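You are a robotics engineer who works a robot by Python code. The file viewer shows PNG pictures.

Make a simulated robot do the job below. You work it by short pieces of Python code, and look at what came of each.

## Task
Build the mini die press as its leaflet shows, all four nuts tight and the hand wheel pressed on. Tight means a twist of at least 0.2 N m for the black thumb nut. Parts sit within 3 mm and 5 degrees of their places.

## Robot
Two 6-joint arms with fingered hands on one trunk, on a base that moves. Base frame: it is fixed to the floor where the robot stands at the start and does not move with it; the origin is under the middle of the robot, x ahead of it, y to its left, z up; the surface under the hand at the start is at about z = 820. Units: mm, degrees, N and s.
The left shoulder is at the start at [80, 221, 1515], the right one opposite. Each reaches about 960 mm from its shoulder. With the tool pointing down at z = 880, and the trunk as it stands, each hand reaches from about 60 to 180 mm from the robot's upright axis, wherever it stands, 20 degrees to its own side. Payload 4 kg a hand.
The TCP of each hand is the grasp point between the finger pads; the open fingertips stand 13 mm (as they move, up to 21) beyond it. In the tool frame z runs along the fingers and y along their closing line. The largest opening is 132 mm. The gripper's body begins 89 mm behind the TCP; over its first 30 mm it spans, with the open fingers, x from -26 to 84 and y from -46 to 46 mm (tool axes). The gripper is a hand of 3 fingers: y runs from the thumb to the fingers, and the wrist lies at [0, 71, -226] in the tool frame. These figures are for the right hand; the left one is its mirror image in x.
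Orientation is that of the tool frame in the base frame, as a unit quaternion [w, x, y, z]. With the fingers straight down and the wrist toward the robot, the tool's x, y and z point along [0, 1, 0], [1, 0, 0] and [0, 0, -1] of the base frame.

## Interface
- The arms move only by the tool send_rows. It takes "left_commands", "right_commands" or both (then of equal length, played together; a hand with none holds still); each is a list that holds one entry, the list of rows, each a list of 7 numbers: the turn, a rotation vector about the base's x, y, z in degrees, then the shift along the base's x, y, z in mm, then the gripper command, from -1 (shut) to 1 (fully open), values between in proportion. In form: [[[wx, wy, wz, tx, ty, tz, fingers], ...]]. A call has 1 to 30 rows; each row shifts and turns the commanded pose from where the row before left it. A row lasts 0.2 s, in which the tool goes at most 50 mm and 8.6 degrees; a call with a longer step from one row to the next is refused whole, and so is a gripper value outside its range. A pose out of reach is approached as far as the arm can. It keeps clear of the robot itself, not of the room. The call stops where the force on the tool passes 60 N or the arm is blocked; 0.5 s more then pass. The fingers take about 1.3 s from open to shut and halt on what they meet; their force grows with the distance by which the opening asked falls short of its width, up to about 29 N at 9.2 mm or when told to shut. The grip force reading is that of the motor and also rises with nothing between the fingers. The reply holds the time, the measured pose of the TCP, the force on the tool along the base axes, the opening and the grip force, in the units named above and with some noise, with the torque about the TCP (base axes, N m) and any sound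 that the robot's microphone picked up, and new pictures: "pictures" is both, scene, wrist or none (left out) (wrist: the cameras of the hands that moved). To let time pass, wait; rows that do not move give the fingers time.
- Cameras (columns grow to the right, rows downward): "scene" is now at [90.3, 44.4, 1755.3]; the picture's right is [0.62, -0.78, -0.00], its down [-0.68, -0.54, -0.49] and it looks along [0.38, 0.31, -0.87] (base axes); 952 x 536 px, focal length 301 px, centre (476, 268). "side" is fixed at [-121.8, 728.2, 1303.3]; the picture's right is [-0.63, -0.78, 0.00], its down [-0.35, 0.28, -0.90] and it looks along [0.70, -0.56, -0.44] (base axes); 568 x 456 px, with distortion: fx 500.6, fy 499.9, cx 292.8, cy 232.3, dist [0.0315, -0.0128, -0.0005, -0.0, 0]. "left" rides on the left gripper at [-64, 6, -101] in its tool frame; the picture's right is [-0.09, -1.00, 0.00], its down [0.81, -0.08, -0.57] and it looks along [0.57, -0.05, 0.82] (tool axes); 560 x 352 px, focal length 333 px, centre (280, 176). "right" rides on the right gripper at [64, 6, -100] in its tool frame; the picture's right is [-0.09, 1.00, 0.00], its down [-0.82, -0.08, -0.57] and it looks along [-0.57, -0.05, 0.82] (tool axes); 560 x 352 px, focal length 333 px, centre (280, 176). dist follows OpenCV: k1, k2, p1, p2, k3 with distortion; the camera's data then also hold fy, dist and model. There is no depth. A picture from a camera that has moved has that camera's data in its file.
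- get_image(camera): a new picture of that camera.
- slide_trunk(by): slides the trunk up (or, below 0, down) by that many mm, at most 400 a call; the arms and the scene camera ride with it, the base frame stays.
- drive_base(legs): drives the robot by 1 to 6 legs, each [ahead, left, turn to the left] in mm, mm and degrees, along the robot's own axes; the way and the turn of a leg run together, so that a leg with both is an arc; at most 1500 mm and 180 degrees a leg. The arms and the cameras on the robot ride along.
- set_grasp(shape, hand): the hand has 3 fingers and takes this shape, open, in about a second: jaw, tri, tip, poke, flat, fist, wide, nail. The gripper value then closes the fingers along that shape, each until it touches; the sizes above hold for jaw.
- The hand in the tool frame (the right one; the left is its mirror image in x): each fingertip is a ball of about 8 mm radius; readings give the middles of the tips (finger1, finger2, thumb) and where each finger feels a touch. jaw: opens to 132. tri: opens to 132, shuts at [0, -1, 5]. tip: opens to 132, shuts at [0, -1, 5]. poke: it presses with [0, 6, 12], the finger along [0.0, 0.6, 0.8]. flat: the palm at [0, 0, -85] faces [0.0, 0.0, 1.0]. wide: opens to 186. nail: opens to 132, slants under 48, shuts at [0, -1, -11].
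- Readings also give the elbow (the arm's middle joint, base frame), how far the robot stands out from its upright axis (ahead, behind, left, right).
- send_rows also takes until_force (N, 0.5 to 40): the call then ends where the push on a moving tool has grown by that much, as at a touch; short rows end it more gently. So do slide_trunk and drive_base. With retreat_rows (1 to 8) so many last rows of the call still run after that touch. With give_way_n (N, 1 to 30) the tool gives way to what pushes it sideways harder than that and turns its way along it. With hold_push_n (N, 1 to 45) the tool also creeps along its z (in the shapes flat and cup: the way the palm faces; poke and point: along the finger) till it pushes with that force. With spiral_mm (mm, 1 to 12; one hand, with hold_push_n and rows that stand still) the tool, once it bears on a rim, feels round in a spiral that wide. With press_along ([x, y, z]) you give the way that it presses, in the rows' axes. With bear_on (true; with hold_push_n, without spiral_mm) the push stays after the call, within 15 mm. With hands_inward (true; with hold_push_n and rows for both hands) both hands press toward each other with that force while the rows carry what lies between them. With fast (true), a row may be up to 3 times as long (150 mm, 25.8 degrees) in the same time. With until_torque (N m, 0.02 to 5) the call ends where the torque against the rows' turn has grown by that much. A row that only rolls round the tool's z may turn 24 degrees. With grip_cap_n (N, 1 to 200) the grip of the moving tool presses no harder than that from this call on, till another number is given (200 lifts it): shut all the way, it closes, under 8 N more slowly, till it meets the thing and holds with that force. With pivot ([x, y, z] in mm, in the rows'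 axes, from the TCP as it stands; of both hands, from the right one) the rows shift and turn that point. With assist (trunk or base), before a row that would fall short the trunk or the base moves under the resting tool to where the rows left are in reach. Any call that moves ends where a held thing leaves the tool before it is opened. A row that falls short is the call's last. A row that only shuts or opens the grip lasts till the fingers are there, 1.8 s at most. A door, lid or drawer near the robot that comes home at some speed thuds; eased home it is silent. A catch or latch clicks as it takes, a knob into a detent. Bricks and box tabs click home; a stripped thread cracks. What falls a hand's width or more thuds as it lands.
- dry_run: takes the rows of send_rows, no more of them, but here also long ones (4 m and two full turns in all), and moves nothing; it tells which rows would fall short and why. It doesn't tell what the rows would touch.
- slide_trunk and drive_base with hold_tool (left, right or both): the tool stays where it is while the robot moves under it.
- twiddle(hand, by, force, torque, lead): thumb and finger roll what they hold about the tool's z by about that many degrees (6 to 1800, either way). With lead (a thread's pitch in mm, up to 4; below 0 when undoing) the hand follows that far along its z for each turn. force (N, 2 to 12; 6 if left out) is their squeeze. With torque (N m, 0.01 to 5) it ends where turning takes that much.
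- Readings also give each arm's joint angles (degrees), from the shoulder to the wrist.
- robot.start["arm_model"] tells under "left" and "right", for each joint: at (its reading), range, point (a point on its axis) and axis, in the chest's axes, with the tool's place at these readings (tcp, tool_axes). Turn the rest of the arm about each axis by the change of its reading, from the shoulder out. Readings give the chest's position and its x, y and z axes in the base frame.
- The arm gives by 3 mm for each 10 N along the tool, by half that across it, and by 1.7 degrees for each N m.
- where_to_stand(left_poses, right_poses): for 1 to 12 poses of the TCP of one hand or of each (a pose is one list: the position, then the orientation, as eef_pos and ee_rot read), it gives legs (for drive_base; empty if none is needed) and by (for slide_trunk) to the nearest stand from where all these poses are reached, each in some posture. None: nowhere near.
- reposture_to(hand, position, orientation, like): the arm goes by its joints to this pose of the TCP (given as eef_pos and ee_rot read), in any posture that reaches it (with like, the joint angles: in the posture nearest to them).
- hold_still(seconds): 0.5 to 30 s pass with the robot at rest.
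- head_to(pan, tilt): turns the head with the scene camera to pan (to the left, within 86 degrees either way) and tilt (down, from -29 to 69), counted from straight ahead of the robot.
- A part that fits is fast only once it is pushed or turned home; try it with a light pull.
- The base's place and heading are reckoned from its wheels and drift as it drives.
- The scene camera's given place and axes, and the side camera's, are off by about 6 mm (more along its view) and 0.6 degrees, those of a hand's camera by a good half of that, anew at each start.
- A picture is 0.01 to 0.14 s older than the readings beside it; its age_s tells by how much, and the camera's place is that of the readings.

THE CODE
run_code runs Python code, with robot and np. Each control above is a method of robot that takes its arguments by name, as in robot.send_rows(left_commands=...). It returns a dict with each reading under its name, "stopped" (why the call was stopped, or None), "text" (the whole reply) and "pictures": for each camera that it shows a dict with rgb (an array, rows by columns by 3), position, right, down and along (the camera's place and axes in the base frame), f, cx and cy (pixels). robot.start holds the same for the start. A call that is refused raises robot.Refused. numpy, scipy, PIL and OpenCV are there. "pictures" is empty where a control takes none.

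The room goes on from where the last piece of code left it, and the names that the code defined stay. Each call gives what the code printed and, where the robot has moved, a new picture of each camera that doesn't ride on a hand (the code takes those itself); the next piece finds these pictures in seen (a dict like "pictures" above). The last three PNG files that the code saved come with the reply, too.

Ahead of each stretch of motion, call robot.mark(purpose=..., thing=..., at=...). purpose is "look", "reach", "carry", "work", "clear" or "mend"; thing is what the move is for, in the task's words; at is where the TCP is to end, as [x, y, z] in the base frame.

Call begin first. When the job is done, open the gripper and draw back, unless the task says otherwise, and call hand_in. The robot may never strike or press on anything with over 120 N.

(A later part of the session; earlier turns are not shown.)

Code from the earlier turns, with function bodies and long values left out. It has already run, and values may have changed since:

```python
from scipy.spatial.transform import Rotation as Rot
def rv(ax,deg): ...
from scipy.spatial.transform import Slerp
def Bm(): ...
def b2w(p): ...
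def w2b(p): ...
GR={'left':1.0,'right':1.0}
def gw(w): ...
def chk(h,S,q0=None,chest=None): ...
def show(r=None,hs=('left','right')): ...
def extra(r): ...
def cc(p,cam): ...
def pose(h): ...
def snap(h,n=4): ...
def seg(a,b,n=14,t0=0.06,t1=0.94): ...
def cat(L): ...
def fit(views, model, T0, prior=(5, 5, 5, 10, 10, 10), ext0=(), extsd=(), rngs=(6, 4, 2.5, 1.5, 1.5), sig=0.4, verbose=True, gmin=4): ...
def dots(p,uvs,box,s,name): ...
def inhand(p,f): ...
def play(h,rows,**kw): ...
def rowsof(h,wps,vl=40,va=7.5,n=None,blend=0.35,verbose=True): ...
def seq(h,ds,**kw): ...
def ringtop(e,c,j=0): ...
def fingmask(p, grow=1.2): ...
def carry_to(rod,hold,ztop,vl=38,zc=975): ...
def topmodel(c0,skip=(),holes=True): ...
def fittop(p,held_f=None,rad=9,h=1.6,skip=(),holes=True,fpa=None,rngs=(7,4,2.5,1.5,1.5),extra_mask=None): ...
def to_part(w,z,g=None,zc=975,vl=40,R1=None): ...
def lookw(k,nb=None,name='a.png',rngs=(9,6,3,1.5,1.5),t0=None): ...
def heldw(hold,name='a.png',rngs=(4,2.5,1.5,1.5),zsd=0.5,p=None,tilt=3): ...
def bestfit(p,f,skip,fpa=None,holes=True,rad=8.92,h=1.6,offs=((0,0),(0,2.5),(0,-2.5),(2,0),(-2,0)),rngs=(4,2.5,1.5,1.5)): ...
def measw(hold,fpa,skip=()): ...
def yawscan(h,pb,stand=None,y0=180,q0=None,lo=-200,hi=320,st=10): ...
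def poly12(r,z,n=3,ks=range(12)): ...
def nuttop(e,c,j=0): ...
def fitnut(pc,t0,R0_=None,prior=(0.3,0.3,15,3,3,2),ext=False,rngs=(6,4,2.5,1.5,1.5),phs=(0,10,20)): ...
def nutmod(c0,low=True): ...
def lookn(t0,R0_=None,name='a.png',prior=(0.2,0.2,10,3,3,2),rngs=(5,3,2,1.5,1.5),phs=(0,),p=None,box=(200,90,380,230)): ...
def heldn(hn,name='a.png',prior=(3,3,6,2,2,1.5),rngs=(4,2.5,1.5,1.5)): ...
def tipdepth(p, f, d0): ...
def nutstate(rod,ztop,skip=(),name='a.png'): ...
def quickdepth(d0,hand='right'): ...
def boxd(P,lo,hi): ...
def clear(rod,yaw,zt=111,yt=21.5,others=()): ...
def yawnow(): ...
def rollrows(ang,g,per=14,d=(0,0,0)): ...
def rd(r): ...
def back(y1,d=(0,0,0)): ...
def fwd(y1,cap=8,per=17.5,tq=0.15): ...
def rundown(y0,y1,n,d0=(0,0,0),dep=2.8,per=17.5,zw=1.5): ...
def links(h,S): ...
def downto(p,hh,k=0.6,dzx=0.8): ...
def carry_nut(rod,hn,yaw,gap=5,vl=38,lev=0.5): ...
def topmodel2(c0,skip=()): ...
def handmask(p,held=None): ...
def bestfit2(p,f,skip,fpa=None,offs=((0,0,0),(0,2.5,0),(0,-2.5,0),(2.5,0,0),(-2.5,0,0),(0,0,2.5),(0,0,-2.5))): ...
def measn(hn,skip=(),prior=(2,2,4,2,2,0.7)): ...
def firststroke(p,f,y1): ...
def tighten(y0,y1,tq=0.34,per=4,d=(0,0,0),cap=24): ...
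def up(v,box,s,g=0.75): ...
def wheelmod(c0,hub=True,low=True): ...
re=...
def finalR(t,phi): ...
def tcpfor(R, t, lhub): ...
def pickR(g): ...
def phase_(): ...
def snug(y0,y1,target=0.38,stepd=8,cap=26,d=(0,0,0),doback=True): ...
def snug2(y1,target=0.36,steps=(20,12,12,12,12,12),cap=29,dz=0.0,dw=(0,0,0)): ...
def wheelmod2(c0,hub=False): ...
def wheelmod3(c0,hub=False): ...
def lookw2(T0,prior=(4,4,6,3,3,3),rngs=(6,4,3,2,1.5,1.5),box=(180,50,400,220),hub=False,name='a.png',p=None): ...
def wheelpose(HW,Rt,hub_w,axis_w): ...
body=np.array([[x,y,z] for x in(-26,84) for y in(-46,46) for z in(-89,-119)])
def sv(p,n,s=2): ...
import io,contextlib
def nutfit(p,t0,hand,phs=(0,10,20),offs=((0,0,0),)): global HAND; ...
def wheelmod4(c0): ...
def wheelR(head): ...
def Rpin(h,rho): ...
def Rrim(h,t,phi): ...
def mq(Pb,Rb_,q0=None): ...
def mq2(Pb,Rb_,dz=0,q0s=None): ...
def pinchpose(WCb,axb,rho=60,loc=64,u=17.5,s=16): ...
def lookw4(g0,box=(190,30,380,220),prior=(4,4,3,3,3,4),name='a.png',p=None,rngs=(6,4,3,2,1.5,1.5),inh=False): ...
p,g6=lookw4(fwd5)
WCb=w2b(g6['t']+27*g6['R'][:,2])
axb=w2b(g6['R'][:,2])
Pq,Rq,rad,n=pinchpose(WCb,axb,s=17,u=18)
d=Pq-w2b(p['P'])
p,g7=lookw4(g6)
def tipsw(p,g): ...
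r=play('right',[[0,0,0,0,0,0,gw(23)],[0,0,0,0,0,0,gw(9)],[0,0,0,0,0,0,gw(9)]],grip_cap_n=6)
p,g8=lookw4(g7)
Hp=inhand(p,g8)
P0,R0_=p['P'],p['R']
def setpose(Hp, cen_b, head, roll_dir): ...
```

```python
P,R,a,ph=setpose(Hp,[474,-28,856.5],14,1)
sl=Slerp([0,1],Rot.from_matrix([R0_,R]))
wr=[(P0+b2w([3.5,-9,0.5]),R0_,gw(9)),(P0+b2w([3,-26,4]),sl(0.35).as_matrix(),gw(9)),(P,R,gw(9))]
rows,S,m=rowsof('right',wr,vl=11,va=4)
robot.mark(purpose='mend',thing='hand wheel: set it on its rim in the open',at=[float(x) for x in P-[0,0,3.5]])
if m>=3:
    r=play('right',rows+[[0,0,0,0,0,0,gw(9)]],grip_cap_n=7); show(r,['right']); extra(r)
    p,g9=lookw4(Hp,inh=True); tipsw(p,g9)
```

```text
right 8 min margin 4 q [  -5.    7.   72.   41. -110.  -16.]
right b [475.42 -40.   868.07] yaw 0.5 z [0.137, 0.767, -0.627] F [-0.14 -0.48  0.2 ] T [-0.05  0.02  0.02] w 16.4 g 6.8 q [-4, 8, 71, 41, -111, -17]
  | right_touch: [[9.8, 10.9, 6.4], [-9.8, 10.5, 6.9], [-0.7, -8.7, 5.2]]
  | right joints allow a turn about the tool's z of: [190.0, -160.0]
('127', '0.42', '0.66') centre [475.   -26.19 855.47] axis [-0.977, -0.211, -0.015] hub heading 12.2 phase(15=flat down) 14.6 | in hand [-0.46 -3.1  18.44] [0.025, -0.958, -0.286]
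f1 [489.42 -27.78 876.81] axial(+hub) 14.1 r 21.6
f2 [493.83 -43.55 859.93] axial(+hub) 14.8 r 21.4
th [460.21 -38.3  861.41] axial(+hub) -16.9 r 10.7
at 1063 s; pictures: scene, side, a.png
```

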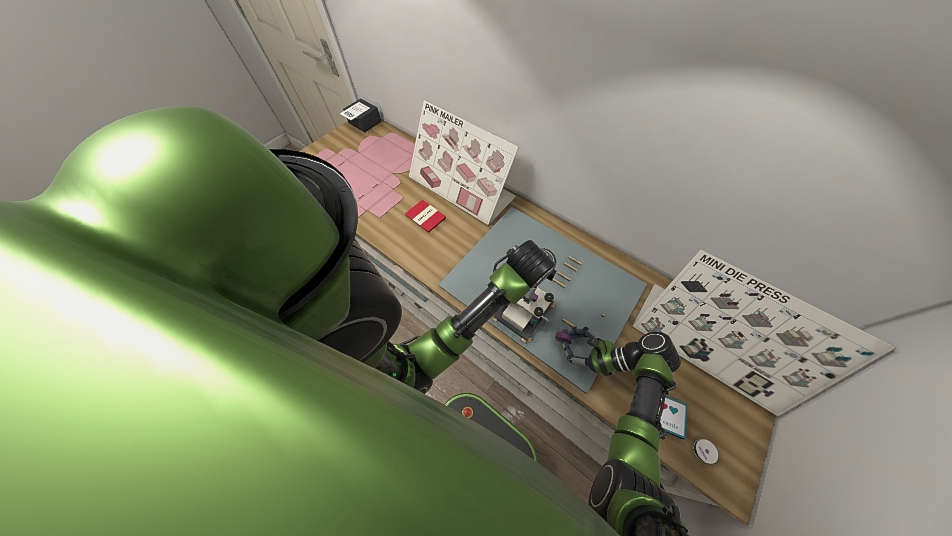

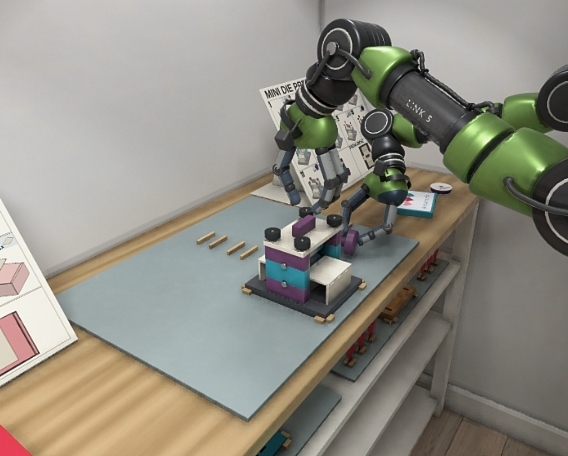

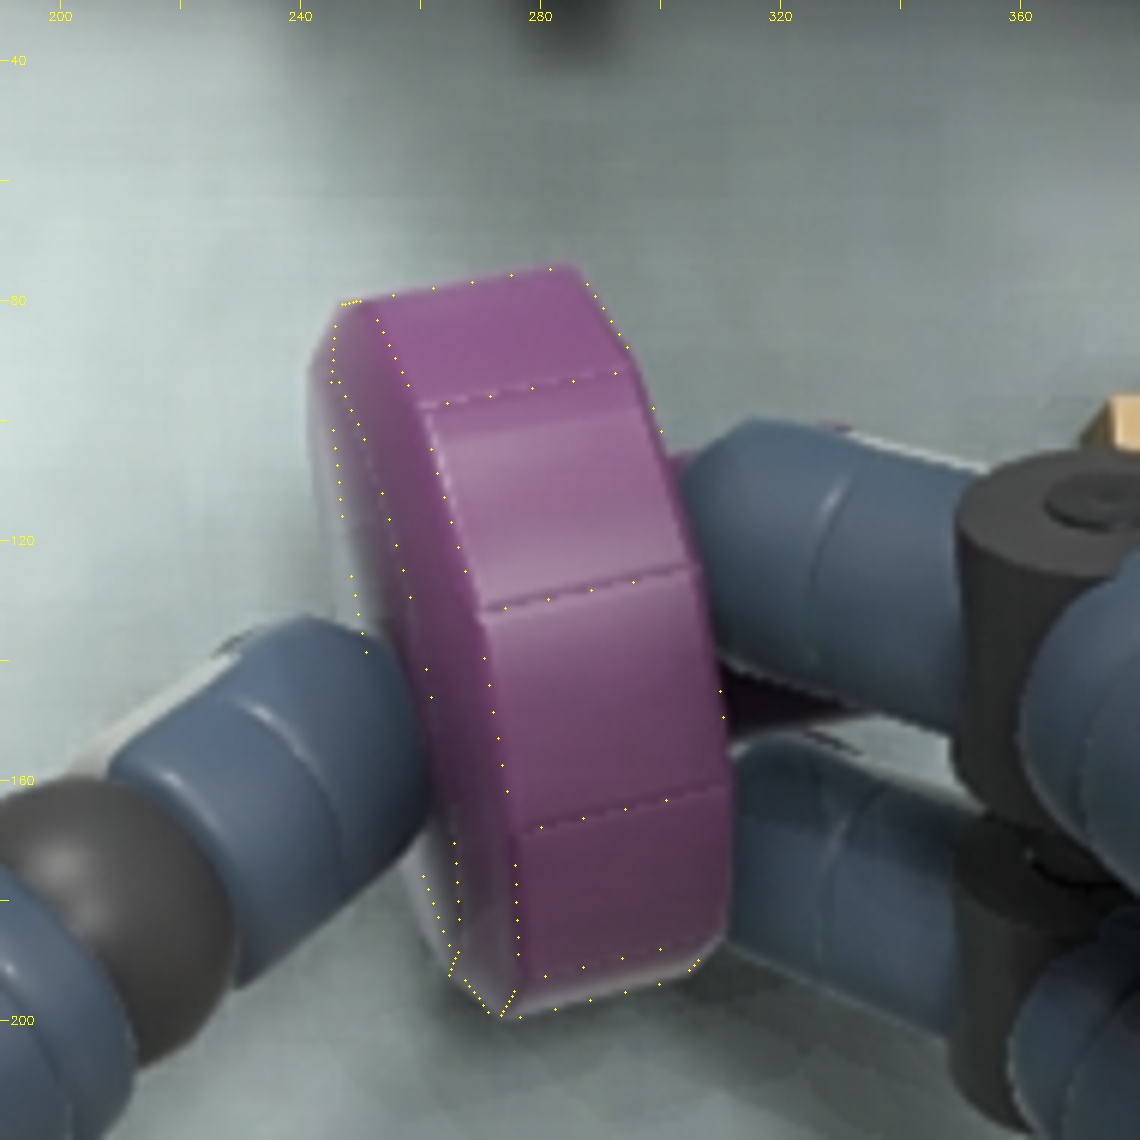

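```python
r=seq('right',[[0,0,-1.0]]*7,until_force=1.5)
if r['stopped']:
    r=play('right',[[0,0,0,0,0,0,gw(20)],[0,0,0,0,0,0,gw(31)],[0,0,0,0,0,0,gw(31)]]); show(r,['right']); extra(r)
p,g10=lookw4(inhand(p,g9),inh=True); tipsw(p,g10)
```

```text
STOPPED: stopped in row 4 (right hand): the force on the tool changed by as much as was asked; the commanded pose now lies on the row's line, as far along as the tool got
right b [475.84 -40.38 866.63] yaw 0.5 z [0.138, 0.766, -0.628] F [0.36 0.52 0.2 ] T [-0.01  0.01  0.02] w 16.4 g 6.9 q [-5, 8, 71, 41, -110, -17]
  | right_touch: [[9.6, 11.2, 7.6], [-10.4, 11.0, 6.2], [0.0, -8.4, 4.7]]
  | right joints allow a turn about the tool's z of: [190.0, -160.0]
  | stopped in row 4 (right hand): the force on the tool changed by as much as was asked; the commanded pose now lies on the row's line, as far along as the tool got
right b [475.62 -40.45 866.73] yaw 0.5 z [0.137, 0.766, -0.629] F [-0.51 -0.68  0.1 ] T [-0.01  0.   -0.02] w 30.2 g 0.0 q [-5, 8, 71, 41, -110, -17]
  | right joints allow a turn about the tool's z of: [190.0, -160.0]
('139', '0.46', '0.71') centre [476.34 -24.4  853.93] axis [-0.984, -0.177, 0.0] hub heading 10.2 phase(15=flat down) 13.9 | in hand [ 0.66 -2.02 20.42] [0.061, -0.961, -0.271]
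f1 [497.79 -28.23 876.9 ] axial(+hub) 20.4 r 24.2
f2 [500.73 -43.89 859.44] axial(+hub) 20.5 r 24.1
th [452.47 -37.33 859.73] axial(+hub) -25.8 r 10.3
at 1066 s; pictures: scene, side, a.png
```

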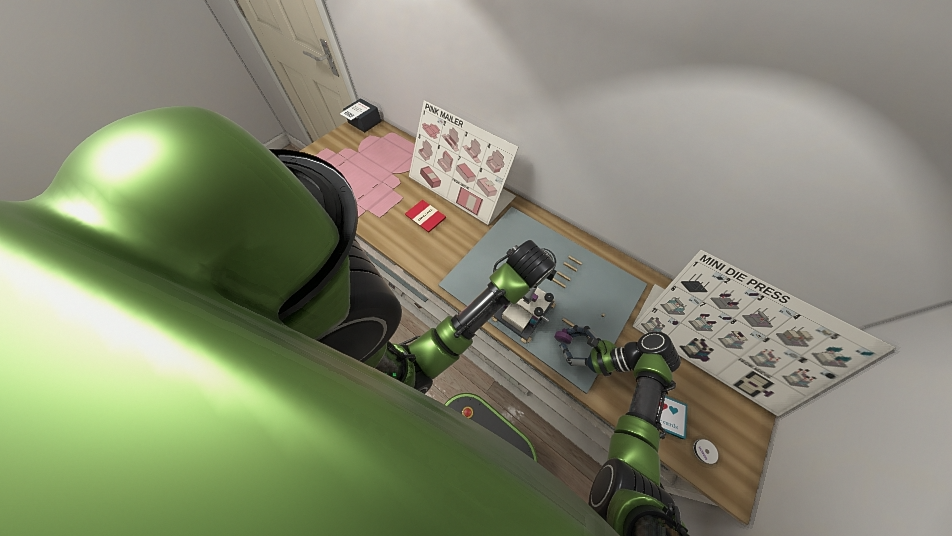

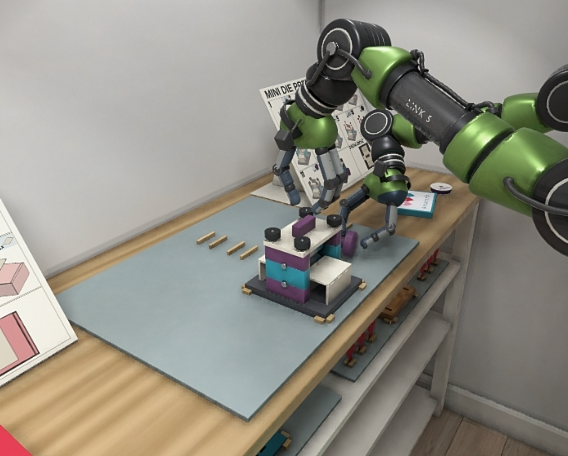

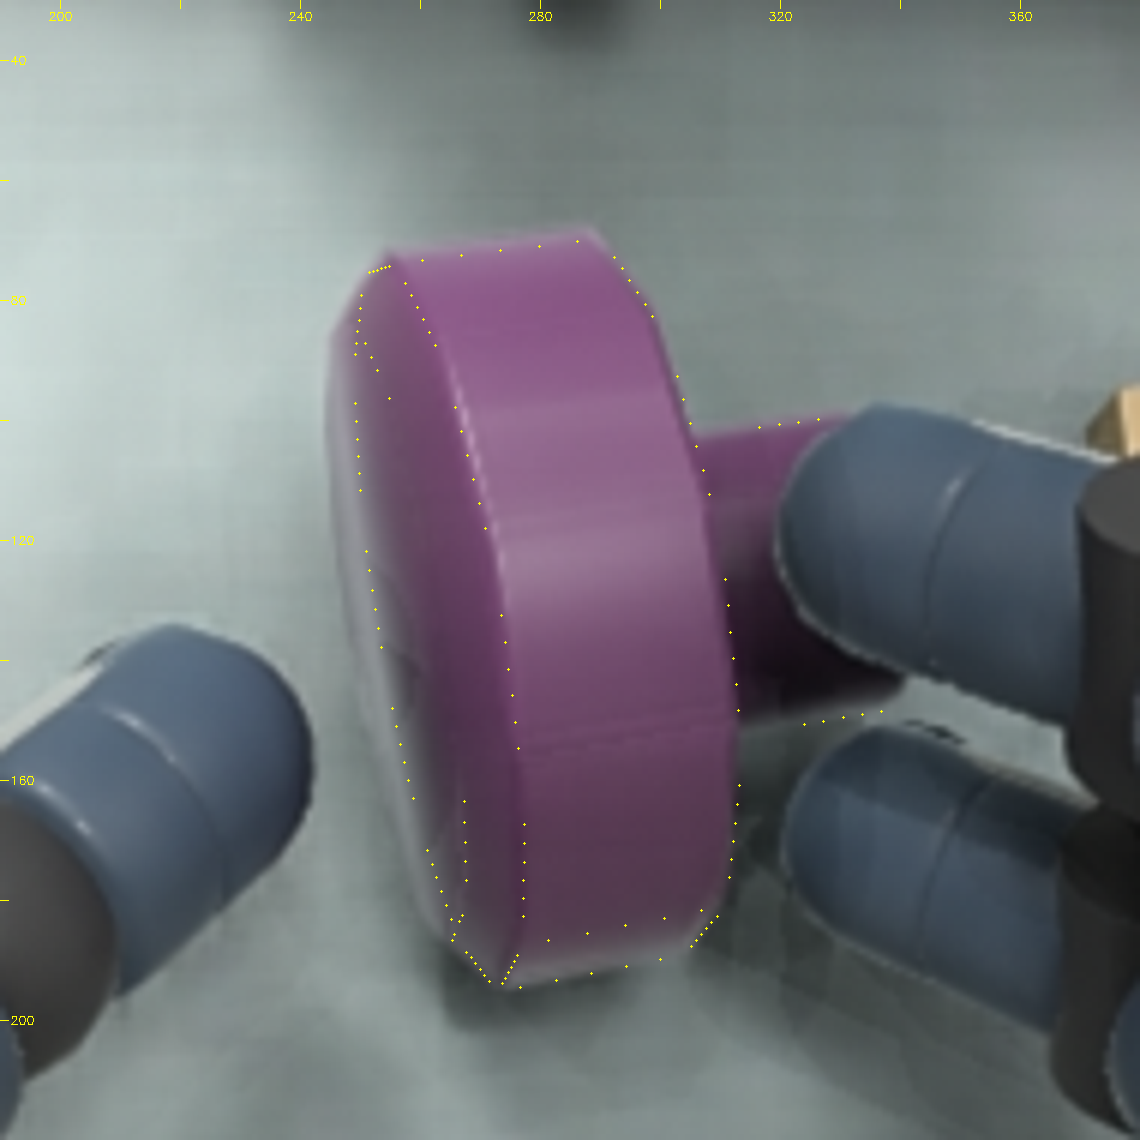

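```python
best=None
p=snap('right')
outs=[]
for a in (0,10,20):
    s=io.StringIO()
    with contextlib.redirect_stdout(s): _,g=lookw4(dict(R=g10['R']@rv([0,0,1],a),t=g10['t']),p=p,name=f'a{a}.png')
    print(a,s.getvalue().strip()); outs.append(g)
```

```text
0 ('143', '0.42', '0.65') centre [476.35 -24.25 853.72] axis [-0.984, -0.179, -0.001] hub heading 10.3 phase(15=flat down) 10.6 | in hand [ 0.61 -2.06 20.67] [0.059, -0.96, -0.272]
10 ('142', '0.31', '0.69') centre [476.39 -24.19 853.59] axis [-0.984, -0.18, -0.001] hub heading 10.4 phase(15=flat down) 9.4 | in hand [ 0.53 -2.05 20.81] [0.058, -0.96, -0.273]
20 ('141', '0.36', '0.7') centre [476.38 -24.1  853.54] axis [-0.983, -0.183, -0.001] hub heading 10.5 phase(15=flat down) 9.5 | in hand [ 0.56 -2.07 20.9 ] [0.056, -0.96, -0.275]
at 1066 s; pictures: a0.png, a10.png, a20.png
```

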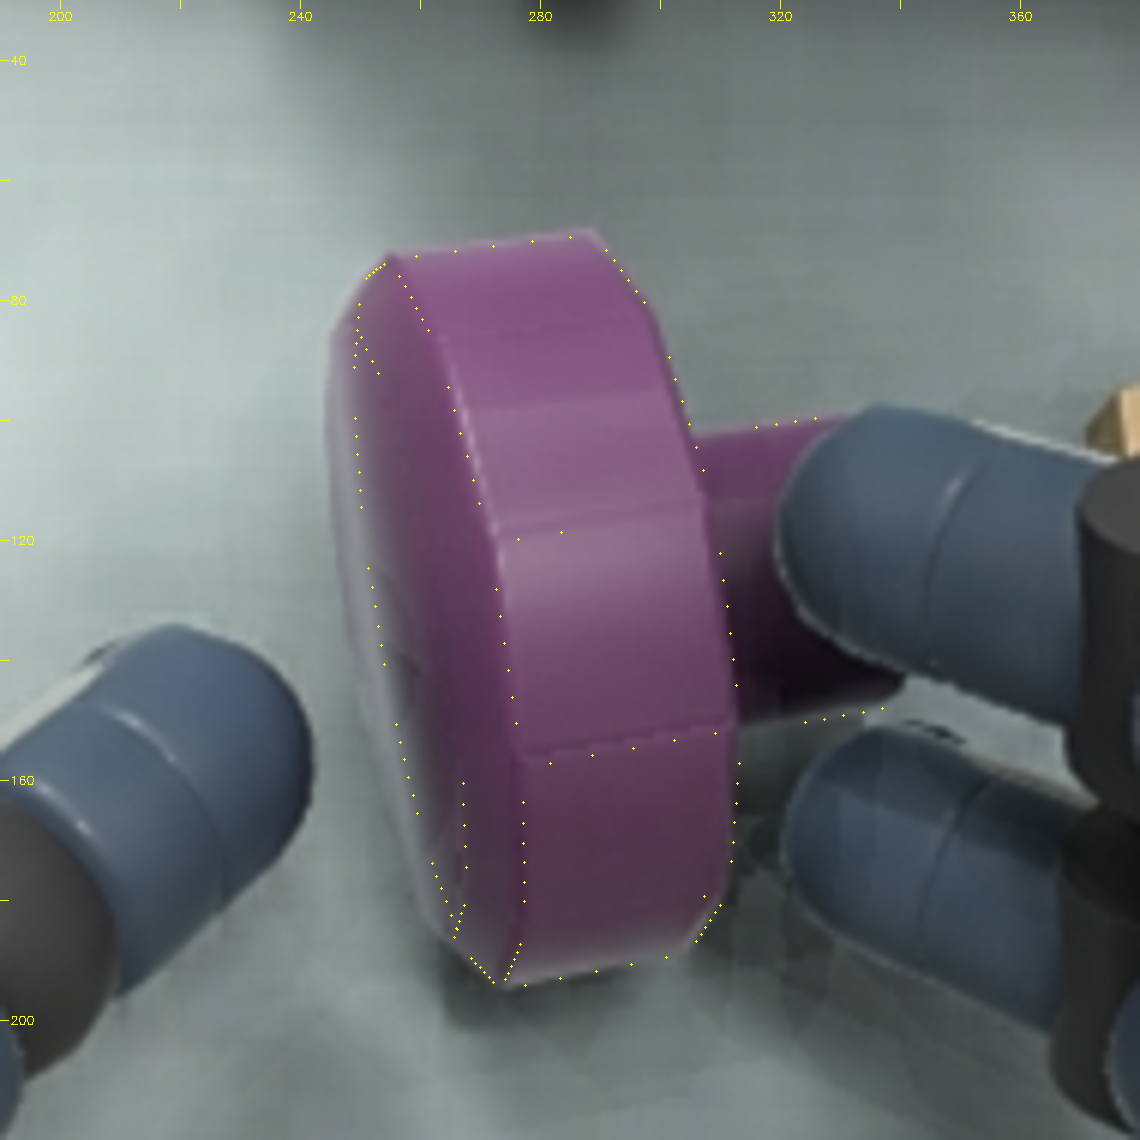

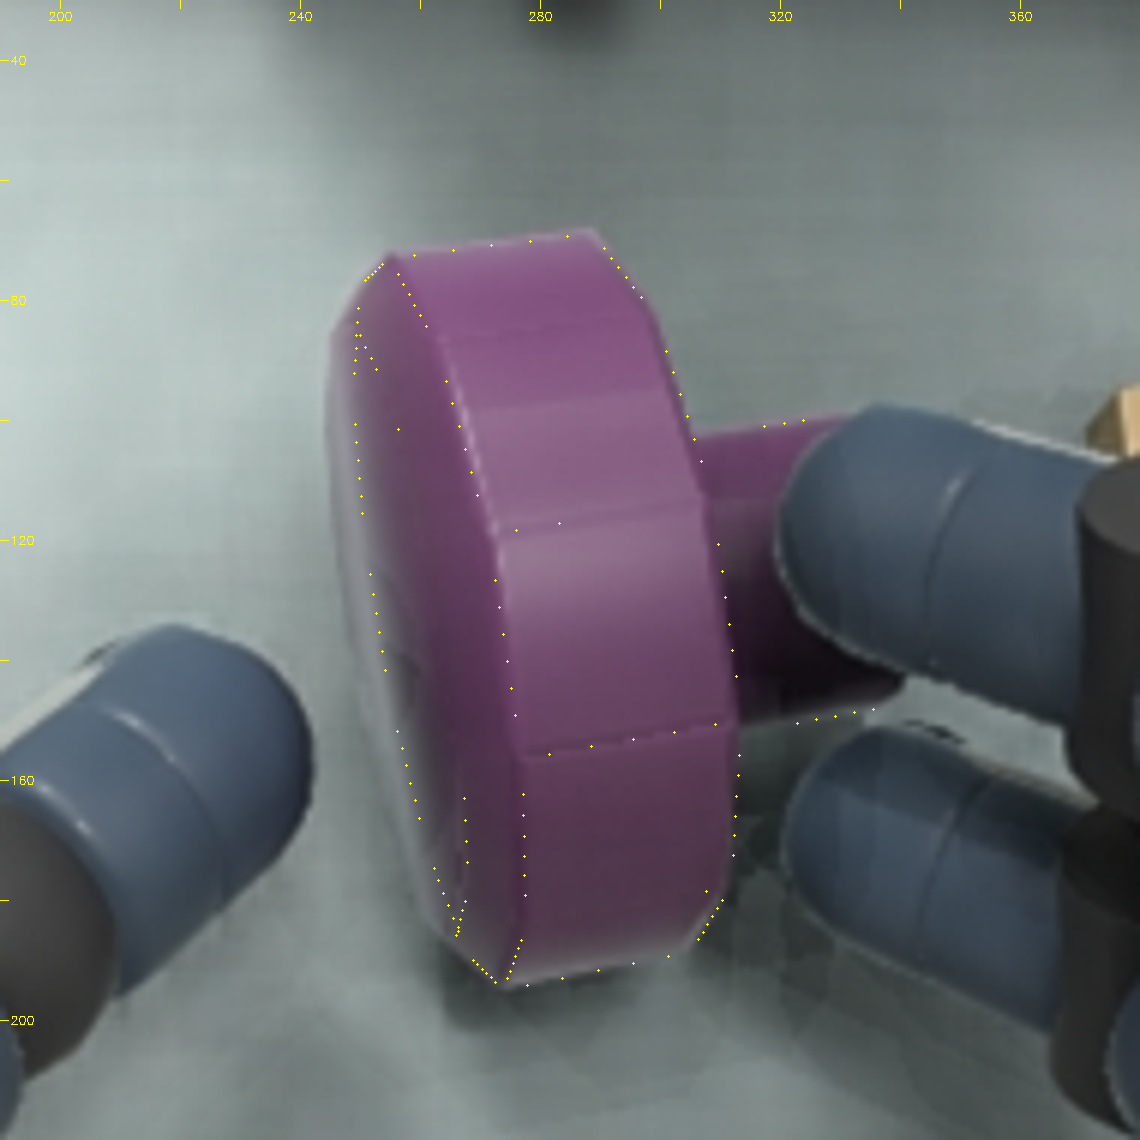

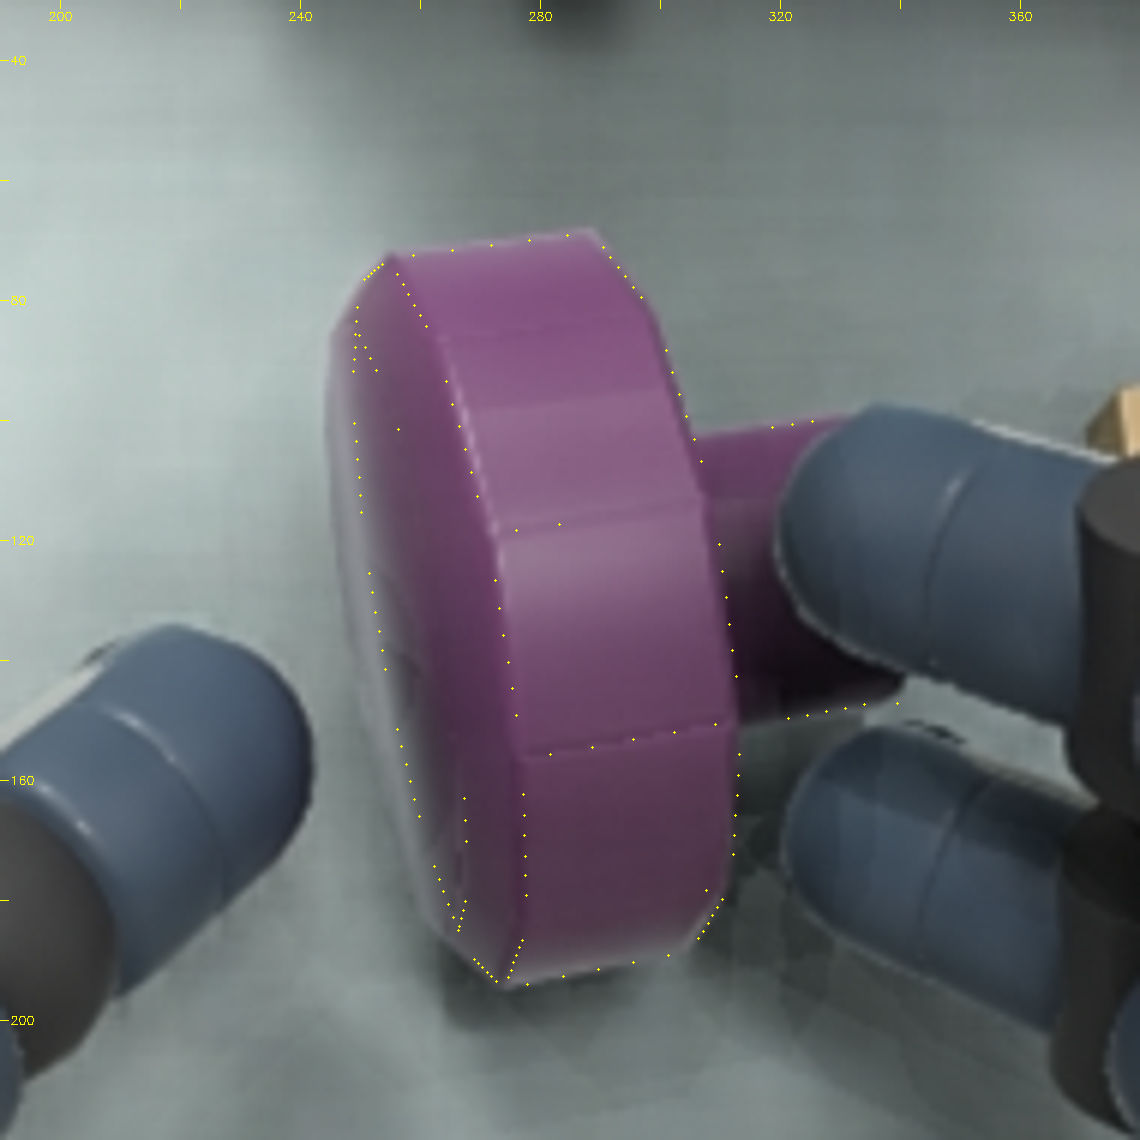

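```python
g10=outs[1]; WCb=w2b(g10['t']+27*g10['R'][:,2]); axb=w2b(g10['R'][:,2]); hW=np.degrees(np.arctan2(-axb[1],-axb[0]))
def fingerpts(g):
    w=(g+1)/2*132; y=w/2+8.3; out=[]
    for x,s in((12,1),(-12,1),(0,-1)):
        pts=np.array([[x,s*y,4.8],[x,s*(y+13),-11],[x,s*(y*0.62+36),-38],[x,s*38,-88]])
        for (A,B),r_ in zip(zip(pts[:-1],pts[1:]),(9.5,11.5,13)):
            for W in np.linspace(A,B,6): out.append([*W,r_])
    return np.array(out)
def wheeld(Xb,WCb,axb):
    d=Xb-WCb; z=d@axb; r_=np.sqrt(np.maximum((d*d).sum(1)-z*z,0))
    def cyl(r0,z0,z1):
        dr=r_-r0; dz=np.maximum(z0-z,z-z1); return np.where((dr>0)|(dz>0),np.hypot(np.maximum(dr,0),np.maximum(dz,0)),np.maximum(dr,dz))
    return np.minimum.reduce([cyl(26,-7,7),cyl(22,7,11),cyl(11.5,-27,-7)])
PC=np.array([488.1,120.4])
def pressd(Xb):
    def box(lo,hi):
        q=np.maximum(np.array(lo)-Xb,Xb-np.array(hi)); return np.linalg.norm(np.maximum(q,0),axis=1)+np.minimum(q.max(1),0)
    a,l=PC
    return np.minimum.reduce([box([a-88,l-71,827],[a+88,l+71,841.5]),box([a-38,l-57.5,841],[a+38,l+57.5,936]),box([a-43,l-63,929],[a+43,l+63,957]),box([a-71,l-39,841],[a+71,l+39,883]),box([535,-141,827],[543,-19,836.5])])
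def clr(S,WCb=None,axb=None):
    o=[]
    for P,R,g in S:
        F=fingerpts(g); X=(F[:,:3]@R.T+P)@Bm()
        o.append((round(float((wheeld(X,WCb,axb)-F[:,3]).min())) if WCb is not None else None,round(float((X[:,2]-F[:,3]).min()-827.7)),round(float((pressd(X)-F[:,3]).min())),round(float((body@R.T+P)[:,2].min()-827.7))))
    return o
TIL=13
Rr_=Rrim(hW,TIL,0); Pr_=WCb-Rr_@[0,0.7,4.4]; Ppre=Pr_-Rr_[:,2]*36
PR,RR=pose('right'); radv=-(Bm().T@RR)[:,2]; radv=radv-(radv@axb)*axb; radv/=np.linalg.norm(radv)
sl=Slerp([0,1],Rot.from_matrix([RR,Bm()@Rr_]))
wr=[(PR+b2w(radv*18),RR,gw(33)),(b2w([452,-66,884]),sl(0.33).as_matrix(),gw(42)),(b2w([433,-46,872]),sl(0.75).as_matrix(),gw(58)),(b2w(Ppre),Bm()@Rr_,gw(68))]
rows,S,m=rowsof('right',wr,vl=20,va=7.5); print(chk('right',S)[0]); print(clr(S,WCb,axb)); print(Pr_,Ppre,clr([(b2w(Pr_),Bm()@Rr_,gw(66))],WCb,axb))
r=robot.dry_run(right_commands=[rows]); print(r['text'][:600])
```

```text
right 14 min margin 3 q [-37. -21.  79. 146. -26. -53.]
[4, 3, 3, 7, 12, 17, 23, 31, 39, 46, 44, 43, 44, 28, 18]
[(3, 21, 31, 65), (5, 27, 34, 71), (10, 33, 40, 75), (15, 34, 45, 72), (20, 36, 51, 70), (24, 37, 57, 66), (25, 36, 61, 62), (24, 34, 64, 56), (23, 32, 67, 51), (24, 30, 63, 46), (25, 27, 53, 41), (25, 23, 43, 37), (23, 18, 34, 33), (23, 14, 27, 31), (22, 13, 25, 30)]
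[472.05 -24.27 854.58] [437.54 -30.6  862.67] [(7, 5, 16, 22)]
every row is in reach
right fingertips at the last pose, as now bent (base frame): [[447.0, 76.0, 873.0], [441.0, 74.0, 850.0], [421.0, 117.0, 862.0]]
at 1066 s; pictures: scene, side
```

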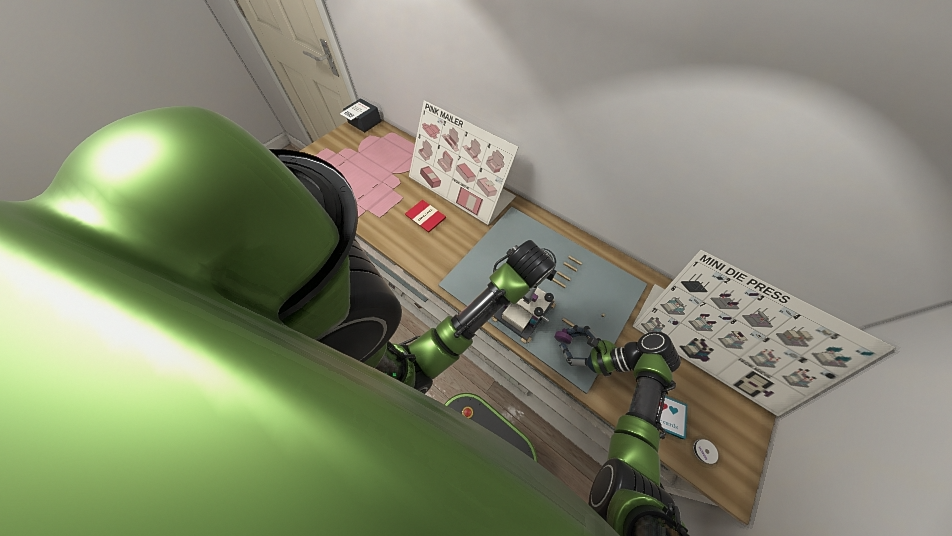

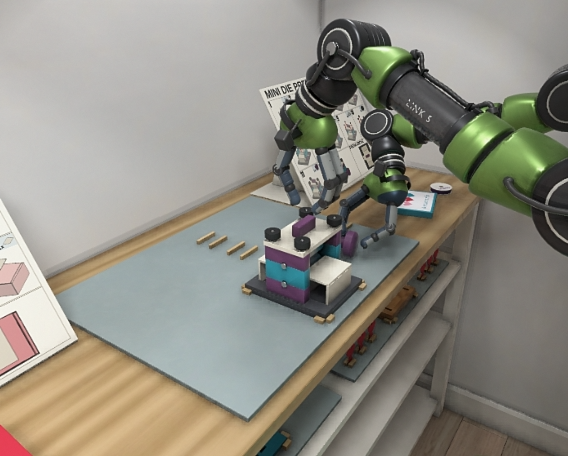

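```python
robot.mark(purpose='mend',thing='hand wheel: grip it by the rim again',at=[float(x) for x in b2w(Pr_)])
r=play('right',rows+[[0,0,0,0,0,0,gw(68)]]); show(r,['right']); extra(r)
p=snap('right')
def lookw3(g0,p=None,prior=(3,3,8,4,4,4),box=(170,30,400,230),inh=False,name='a.png',phs=(0,10,20),rngs=(6,4,3,2,1.5,1.5)):
    p=p or snap('right'); c=cc(p,'right'); c['mask']=handmask(p); best=None
    R0,t0=(p['R']@g0[0],p['P']+p['R']@g0[1]) if inh else (g0['R'],g0['t'])
    for ph in phs:
      for o in ((0,0,0),(0,2.5,0),(0,-2.5,0),(0,0,2),(0,0,-2)):
        s=io.StringIO(); t1=t0+b2w(o); R1=R0@rv([0,0,1],ph); c0=R1.T@(c['position']-t1)
        with contextlib.redirect_stdout(s): g=fit(c,wheelmod5(c0),(R1,t1),prior=prior,rngs=rngs)
        m=re.search(r'fit n (\d+) med ([\d.]+) inl ([\d.]+)',s.getvalue()); sc=int(m[1])*float(m[3])
        if best is None or sc>best[0]: best=(sc,g,m.groups())
    g=best[1]; cen=g['t']+27*g['R'][:,2]; ax=w2b(g['R'][:,2]); Rh,th=inhand(p,g)
    print(best[2],'centre',w2b(cen),'axis',ax.round(3).tolist(),'hub heading %.1f'%np.degrees(np.arctan2(-ax[1],-ax[0])),'| in hand',th+27*Rh[:,2],'hub',th,'tilt %.1f side %.1f'%(np.degrees(np.arctan2(-Rh[0,2],-Rh[2,2])),np.degrees(np.arcsin(Rh[1,2]))))
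    dots(c,g['uv'],box,6,name); return p,g
def wheelmod5(c0):
    dirs=lambda k: np.cos(np.radians(30*k+15))*c0[0]+np.sin(np.radians(30*k+15))*c0[1]
    rho=np.hypot(c0[0],c0[1]); vis=[k for k in range(12) if dirs(k)>32]
    near=[k for k in range(12) if dirs(k)>-0.6*rho]; far=[k for k in range(12) if dirs(k)<=-0.6*rho]
    E=poly12(26,34,7,near)+poly12(26,19.9,7,vis)+poly12(26,34.3,5,far)
    for k in range(12):
        if (k in vis) and ((k-1)%12 in vis):
            v=26*np.array([np.cos(np.radians(30*k)),np.sin(np.radians(30*k)),0]); E.append(seg(v+[0,0,21],v+[0,0,33],4))
    P,D=cat(E); return lambda e,c,j=0:(P,D)
p,g11=lookw3(g10,p=p)
```

```text
right b [436.75 -31.85 862.48] yaw -79.6 z [0.957, 0.176, -0.231] F [-0.36  0.21 -0.5 ] T [0.02 0.01 0.  ] w 67.4 g 0.1 q [-37, -21, 79, 144, -26, -51]
  | right joints allow a turn about the tool's z of: [10.0, -20.0]
('119', '0.32', '0.84') centre [478.2  -22.95 852.67] axis [-0.986, -0.167, 0.022] hub heading 9.6 | in hand [ 0.24 -1.25 43.49] hub [ 5.89 -0.88 69.89] tilt 12.1 side -0.8
at 1069 s; pictures: scene, side, a.png
```

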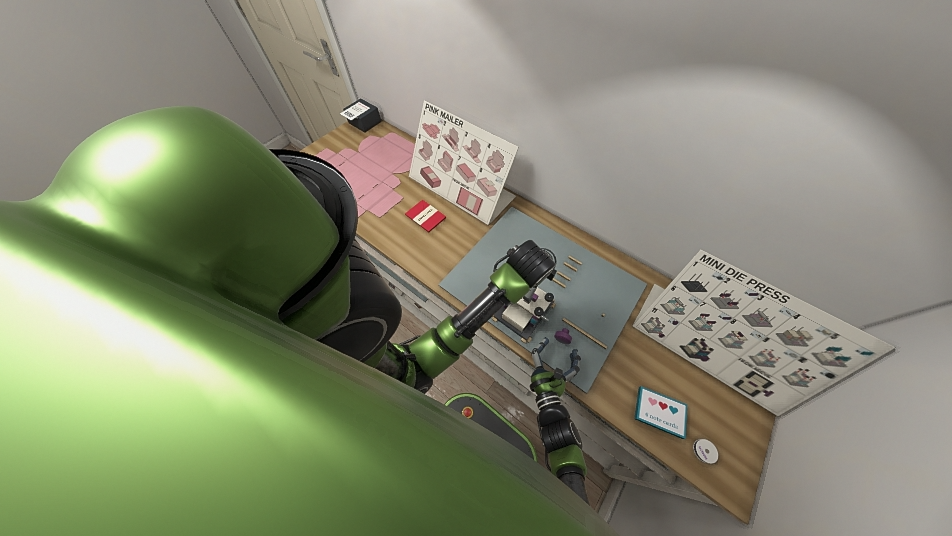

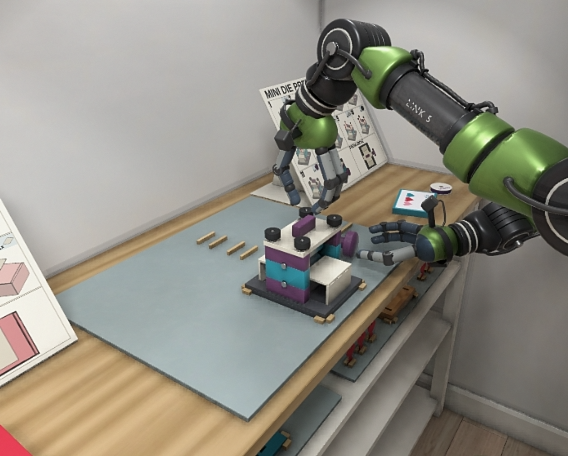

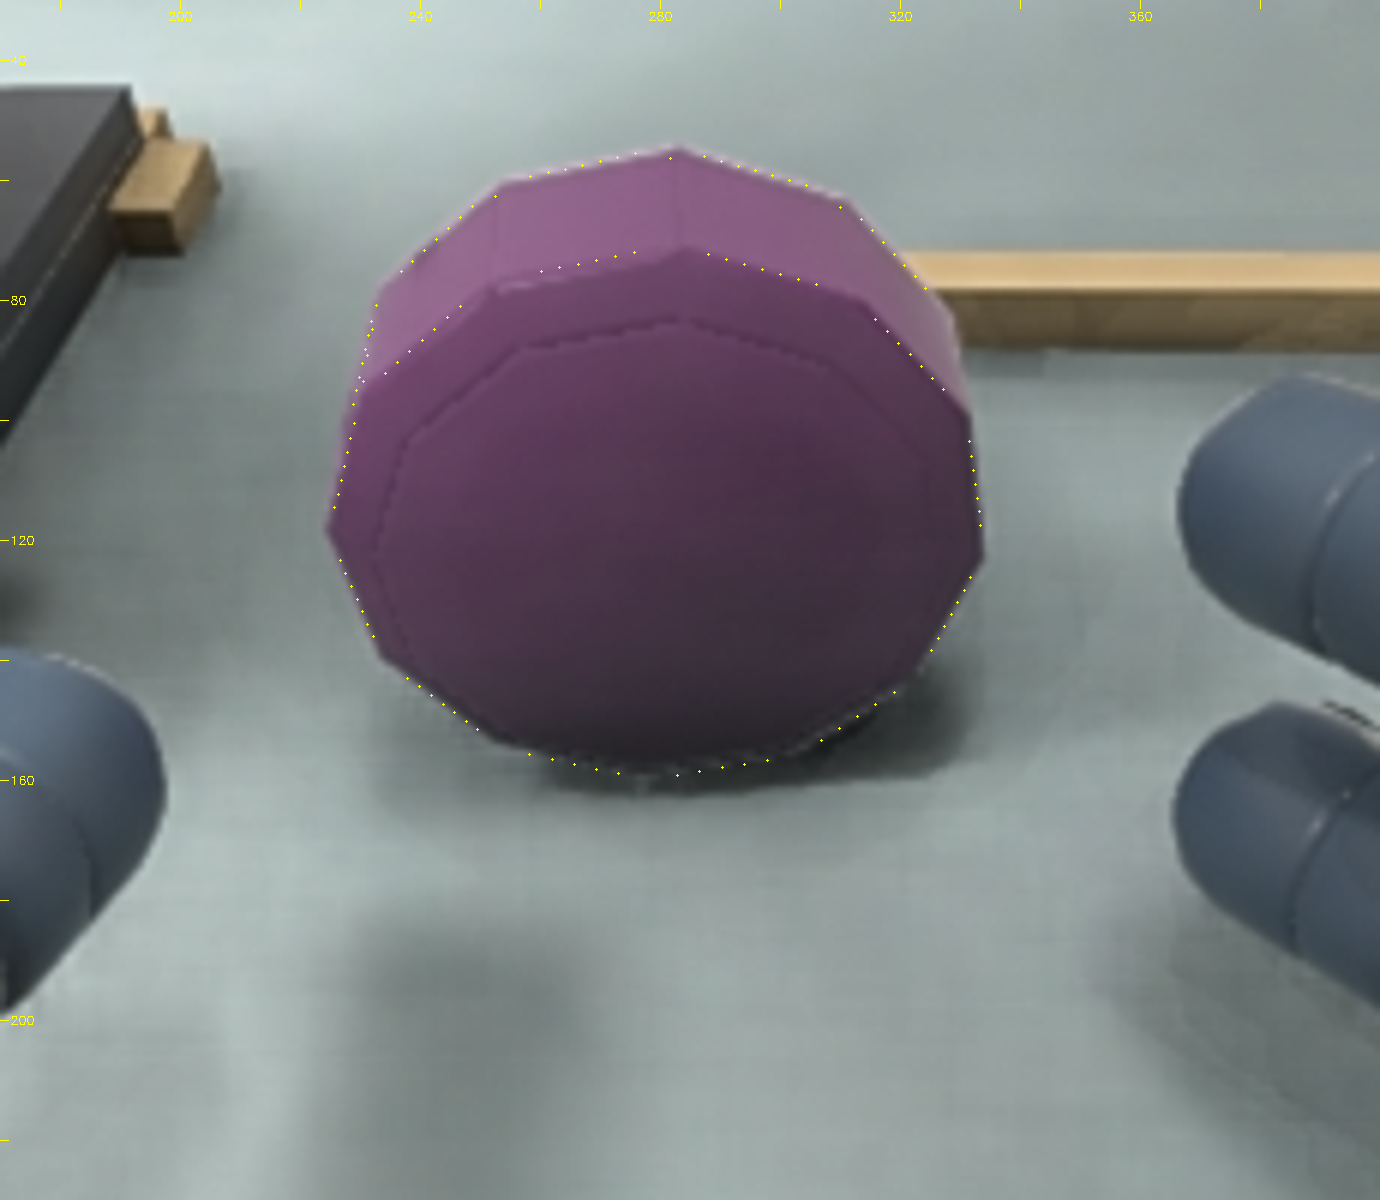

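```python
Rh,th=inhand(p,g11); ch=th+27*Rh[:,2]
WT=np.array([0,0.7,4.6]); db=w2b(p['R']@(ch-WT)); print(db)
zt=Bm().T@p['R'][:,2]; al=(db@zt)*zt; lat=db-al
GR['right']=gw(62)
seq('right',[al*0.2+lat*0.5,al*0.33+lat*0.35,al*0.24,al*0.13,al*0.07,[0,0,0]])
p,g12=lookw3(g11,phs=(0,5,-5)); print(p['tips'])
```

```text
[36.92  8.77 -8.75]
right b [472.04 -22.83 853.03] yaw -79.5 z [0.957, 0.177, -0.228] F [ 0.69 -1.56  0.1 ] T [0.03 0.03 0.01] w 61.7 g 0.1 q [-33, -15, 73, 138, -29, -46]
  | right joints allow a turn about the tool's z of: [20.0, -20.0]
('119', '0.3', '0.75') centre [478.   -22.4  852.91] axis [-0.979, -0.205, -0.005] hub heading 11.8 | in hand [1.24 0.66 5.8 ] hub [ 7.53  0.03 32.05] tilt 13.5 side 1.3
[[ 12.4  39.4   6.5]
 [-11.9  39.3   5. ]
 [  0.  -39.7   3.7]]
at 1071 s; pictures: scene, side, a.png
```

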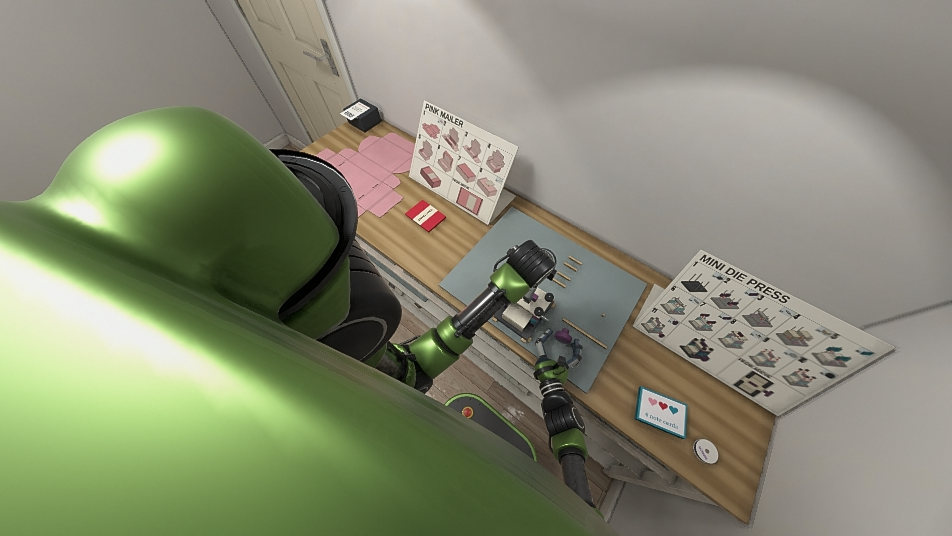

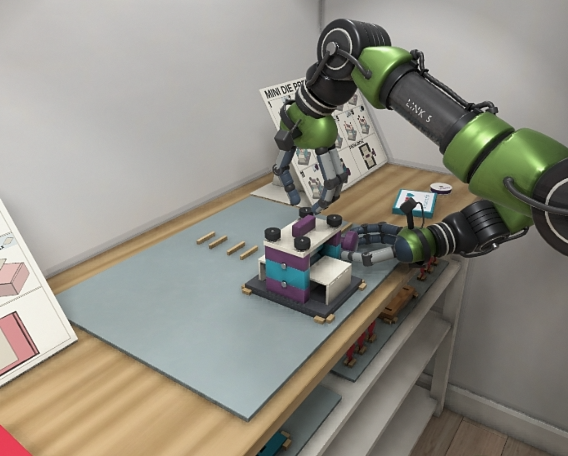

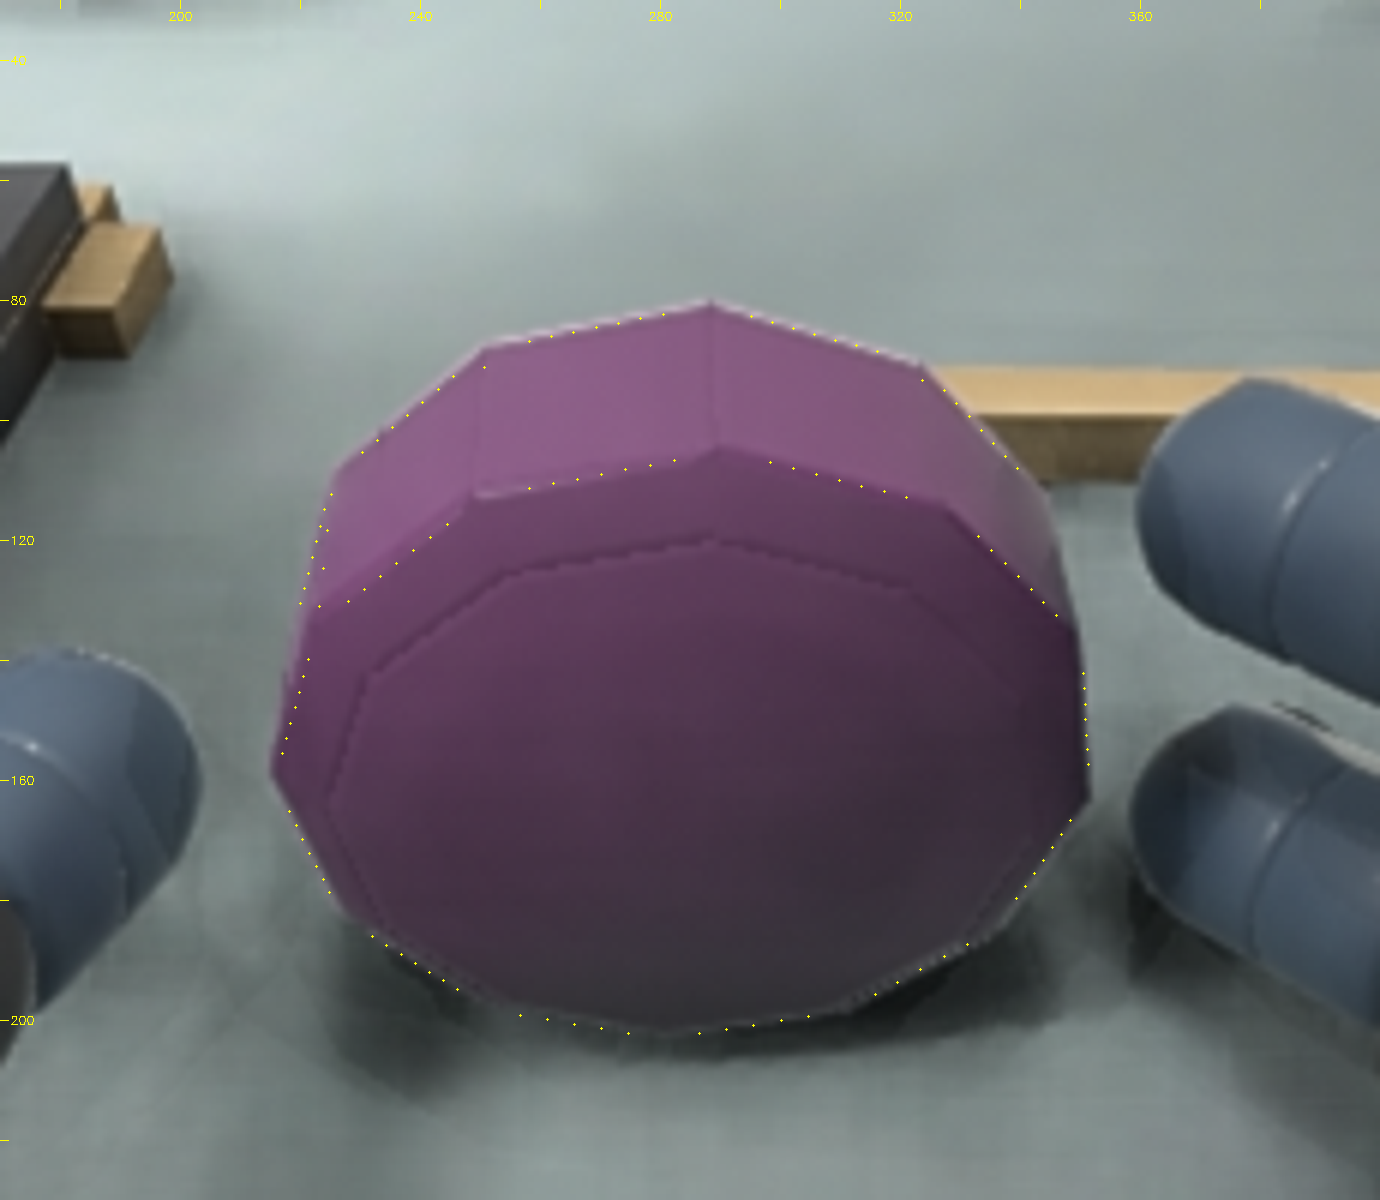

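```python
dw=0.8*(p['R']@np.array([1.1,0,1.8]))
r=play('right',[[0,0,0,*map(float,dw),gw(55)],[0,0,0,0,0,0,gw(36)],[0,0,0,0,0,0,gw(36)]],grip_cap_n=6); show(r,['right']); extra(r)
r=play('right',[[0,0,0,0,0,0,gw(36)]]*2,grip_cap_n=15); show(r,['right']); extra(r)
p,g13=lookw3(g12,phs=(0,5,-5)); print(p['tips']); tipsw(p,g13)
```

```text
right b [472.06 -22.94 854.39] yaw -79.5 z [0.957, 0.177, -0.23] F [-0.65 -0.44  0.9 ] T [ 0.   -0.03  0.02] w 45.6 g 6.2 q [-32, -15, 73, 137, -28, -46]
  | right_touch: [[9.6, 24.7, 6.0], [-9.2, 24.3, 3.8], [0.3, -24.1, 3.5]]
  | right joints allow a turn about the tool's z of: [20.0, -20.0]
right b [472.04 -22.95 854.27] yaw -79.5 z [0.957, 0.177, -0.23] F [-0.03 -0.1   0.6 ] T [ 0.01 -0.   -0.01] w 45.1 g 15.2 q [-32, -15, 73, 137, -28, -46]
  | right_touch: [[10.4, 26.0, 5.9], [-9.9, 24.6, 5.4], [-0.3, -24.0, 3.2]]
  | right joints allow a turn about the tool's z of: [20.0, -20.0]
('93', '0.22', '0.8') centre [474.   -23.5  853.55] axis [-0.98, -0.197, -0.014] hub heading 11.4 | in hand [-0.28  0.91  1.95] hub [ 6.3   0.47 28.13] tilt 14.1 side 0.9
[[ 12.   31.4   6. ]
 [-11.3  29.4   5.5]
 [  0.  -29.3   3.2]]
f1 [486.19 -52.28 864.52] axial(+hub) 6.4 r 32.5
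f2 [480.08 -51.34 841.96] axial(+hub) 0.3 r 30.8
th [469.78   6.43 853.58] axial(+hub) 1.8 r 30.2
at 1073 s; pictures: scene, side, a.png
```

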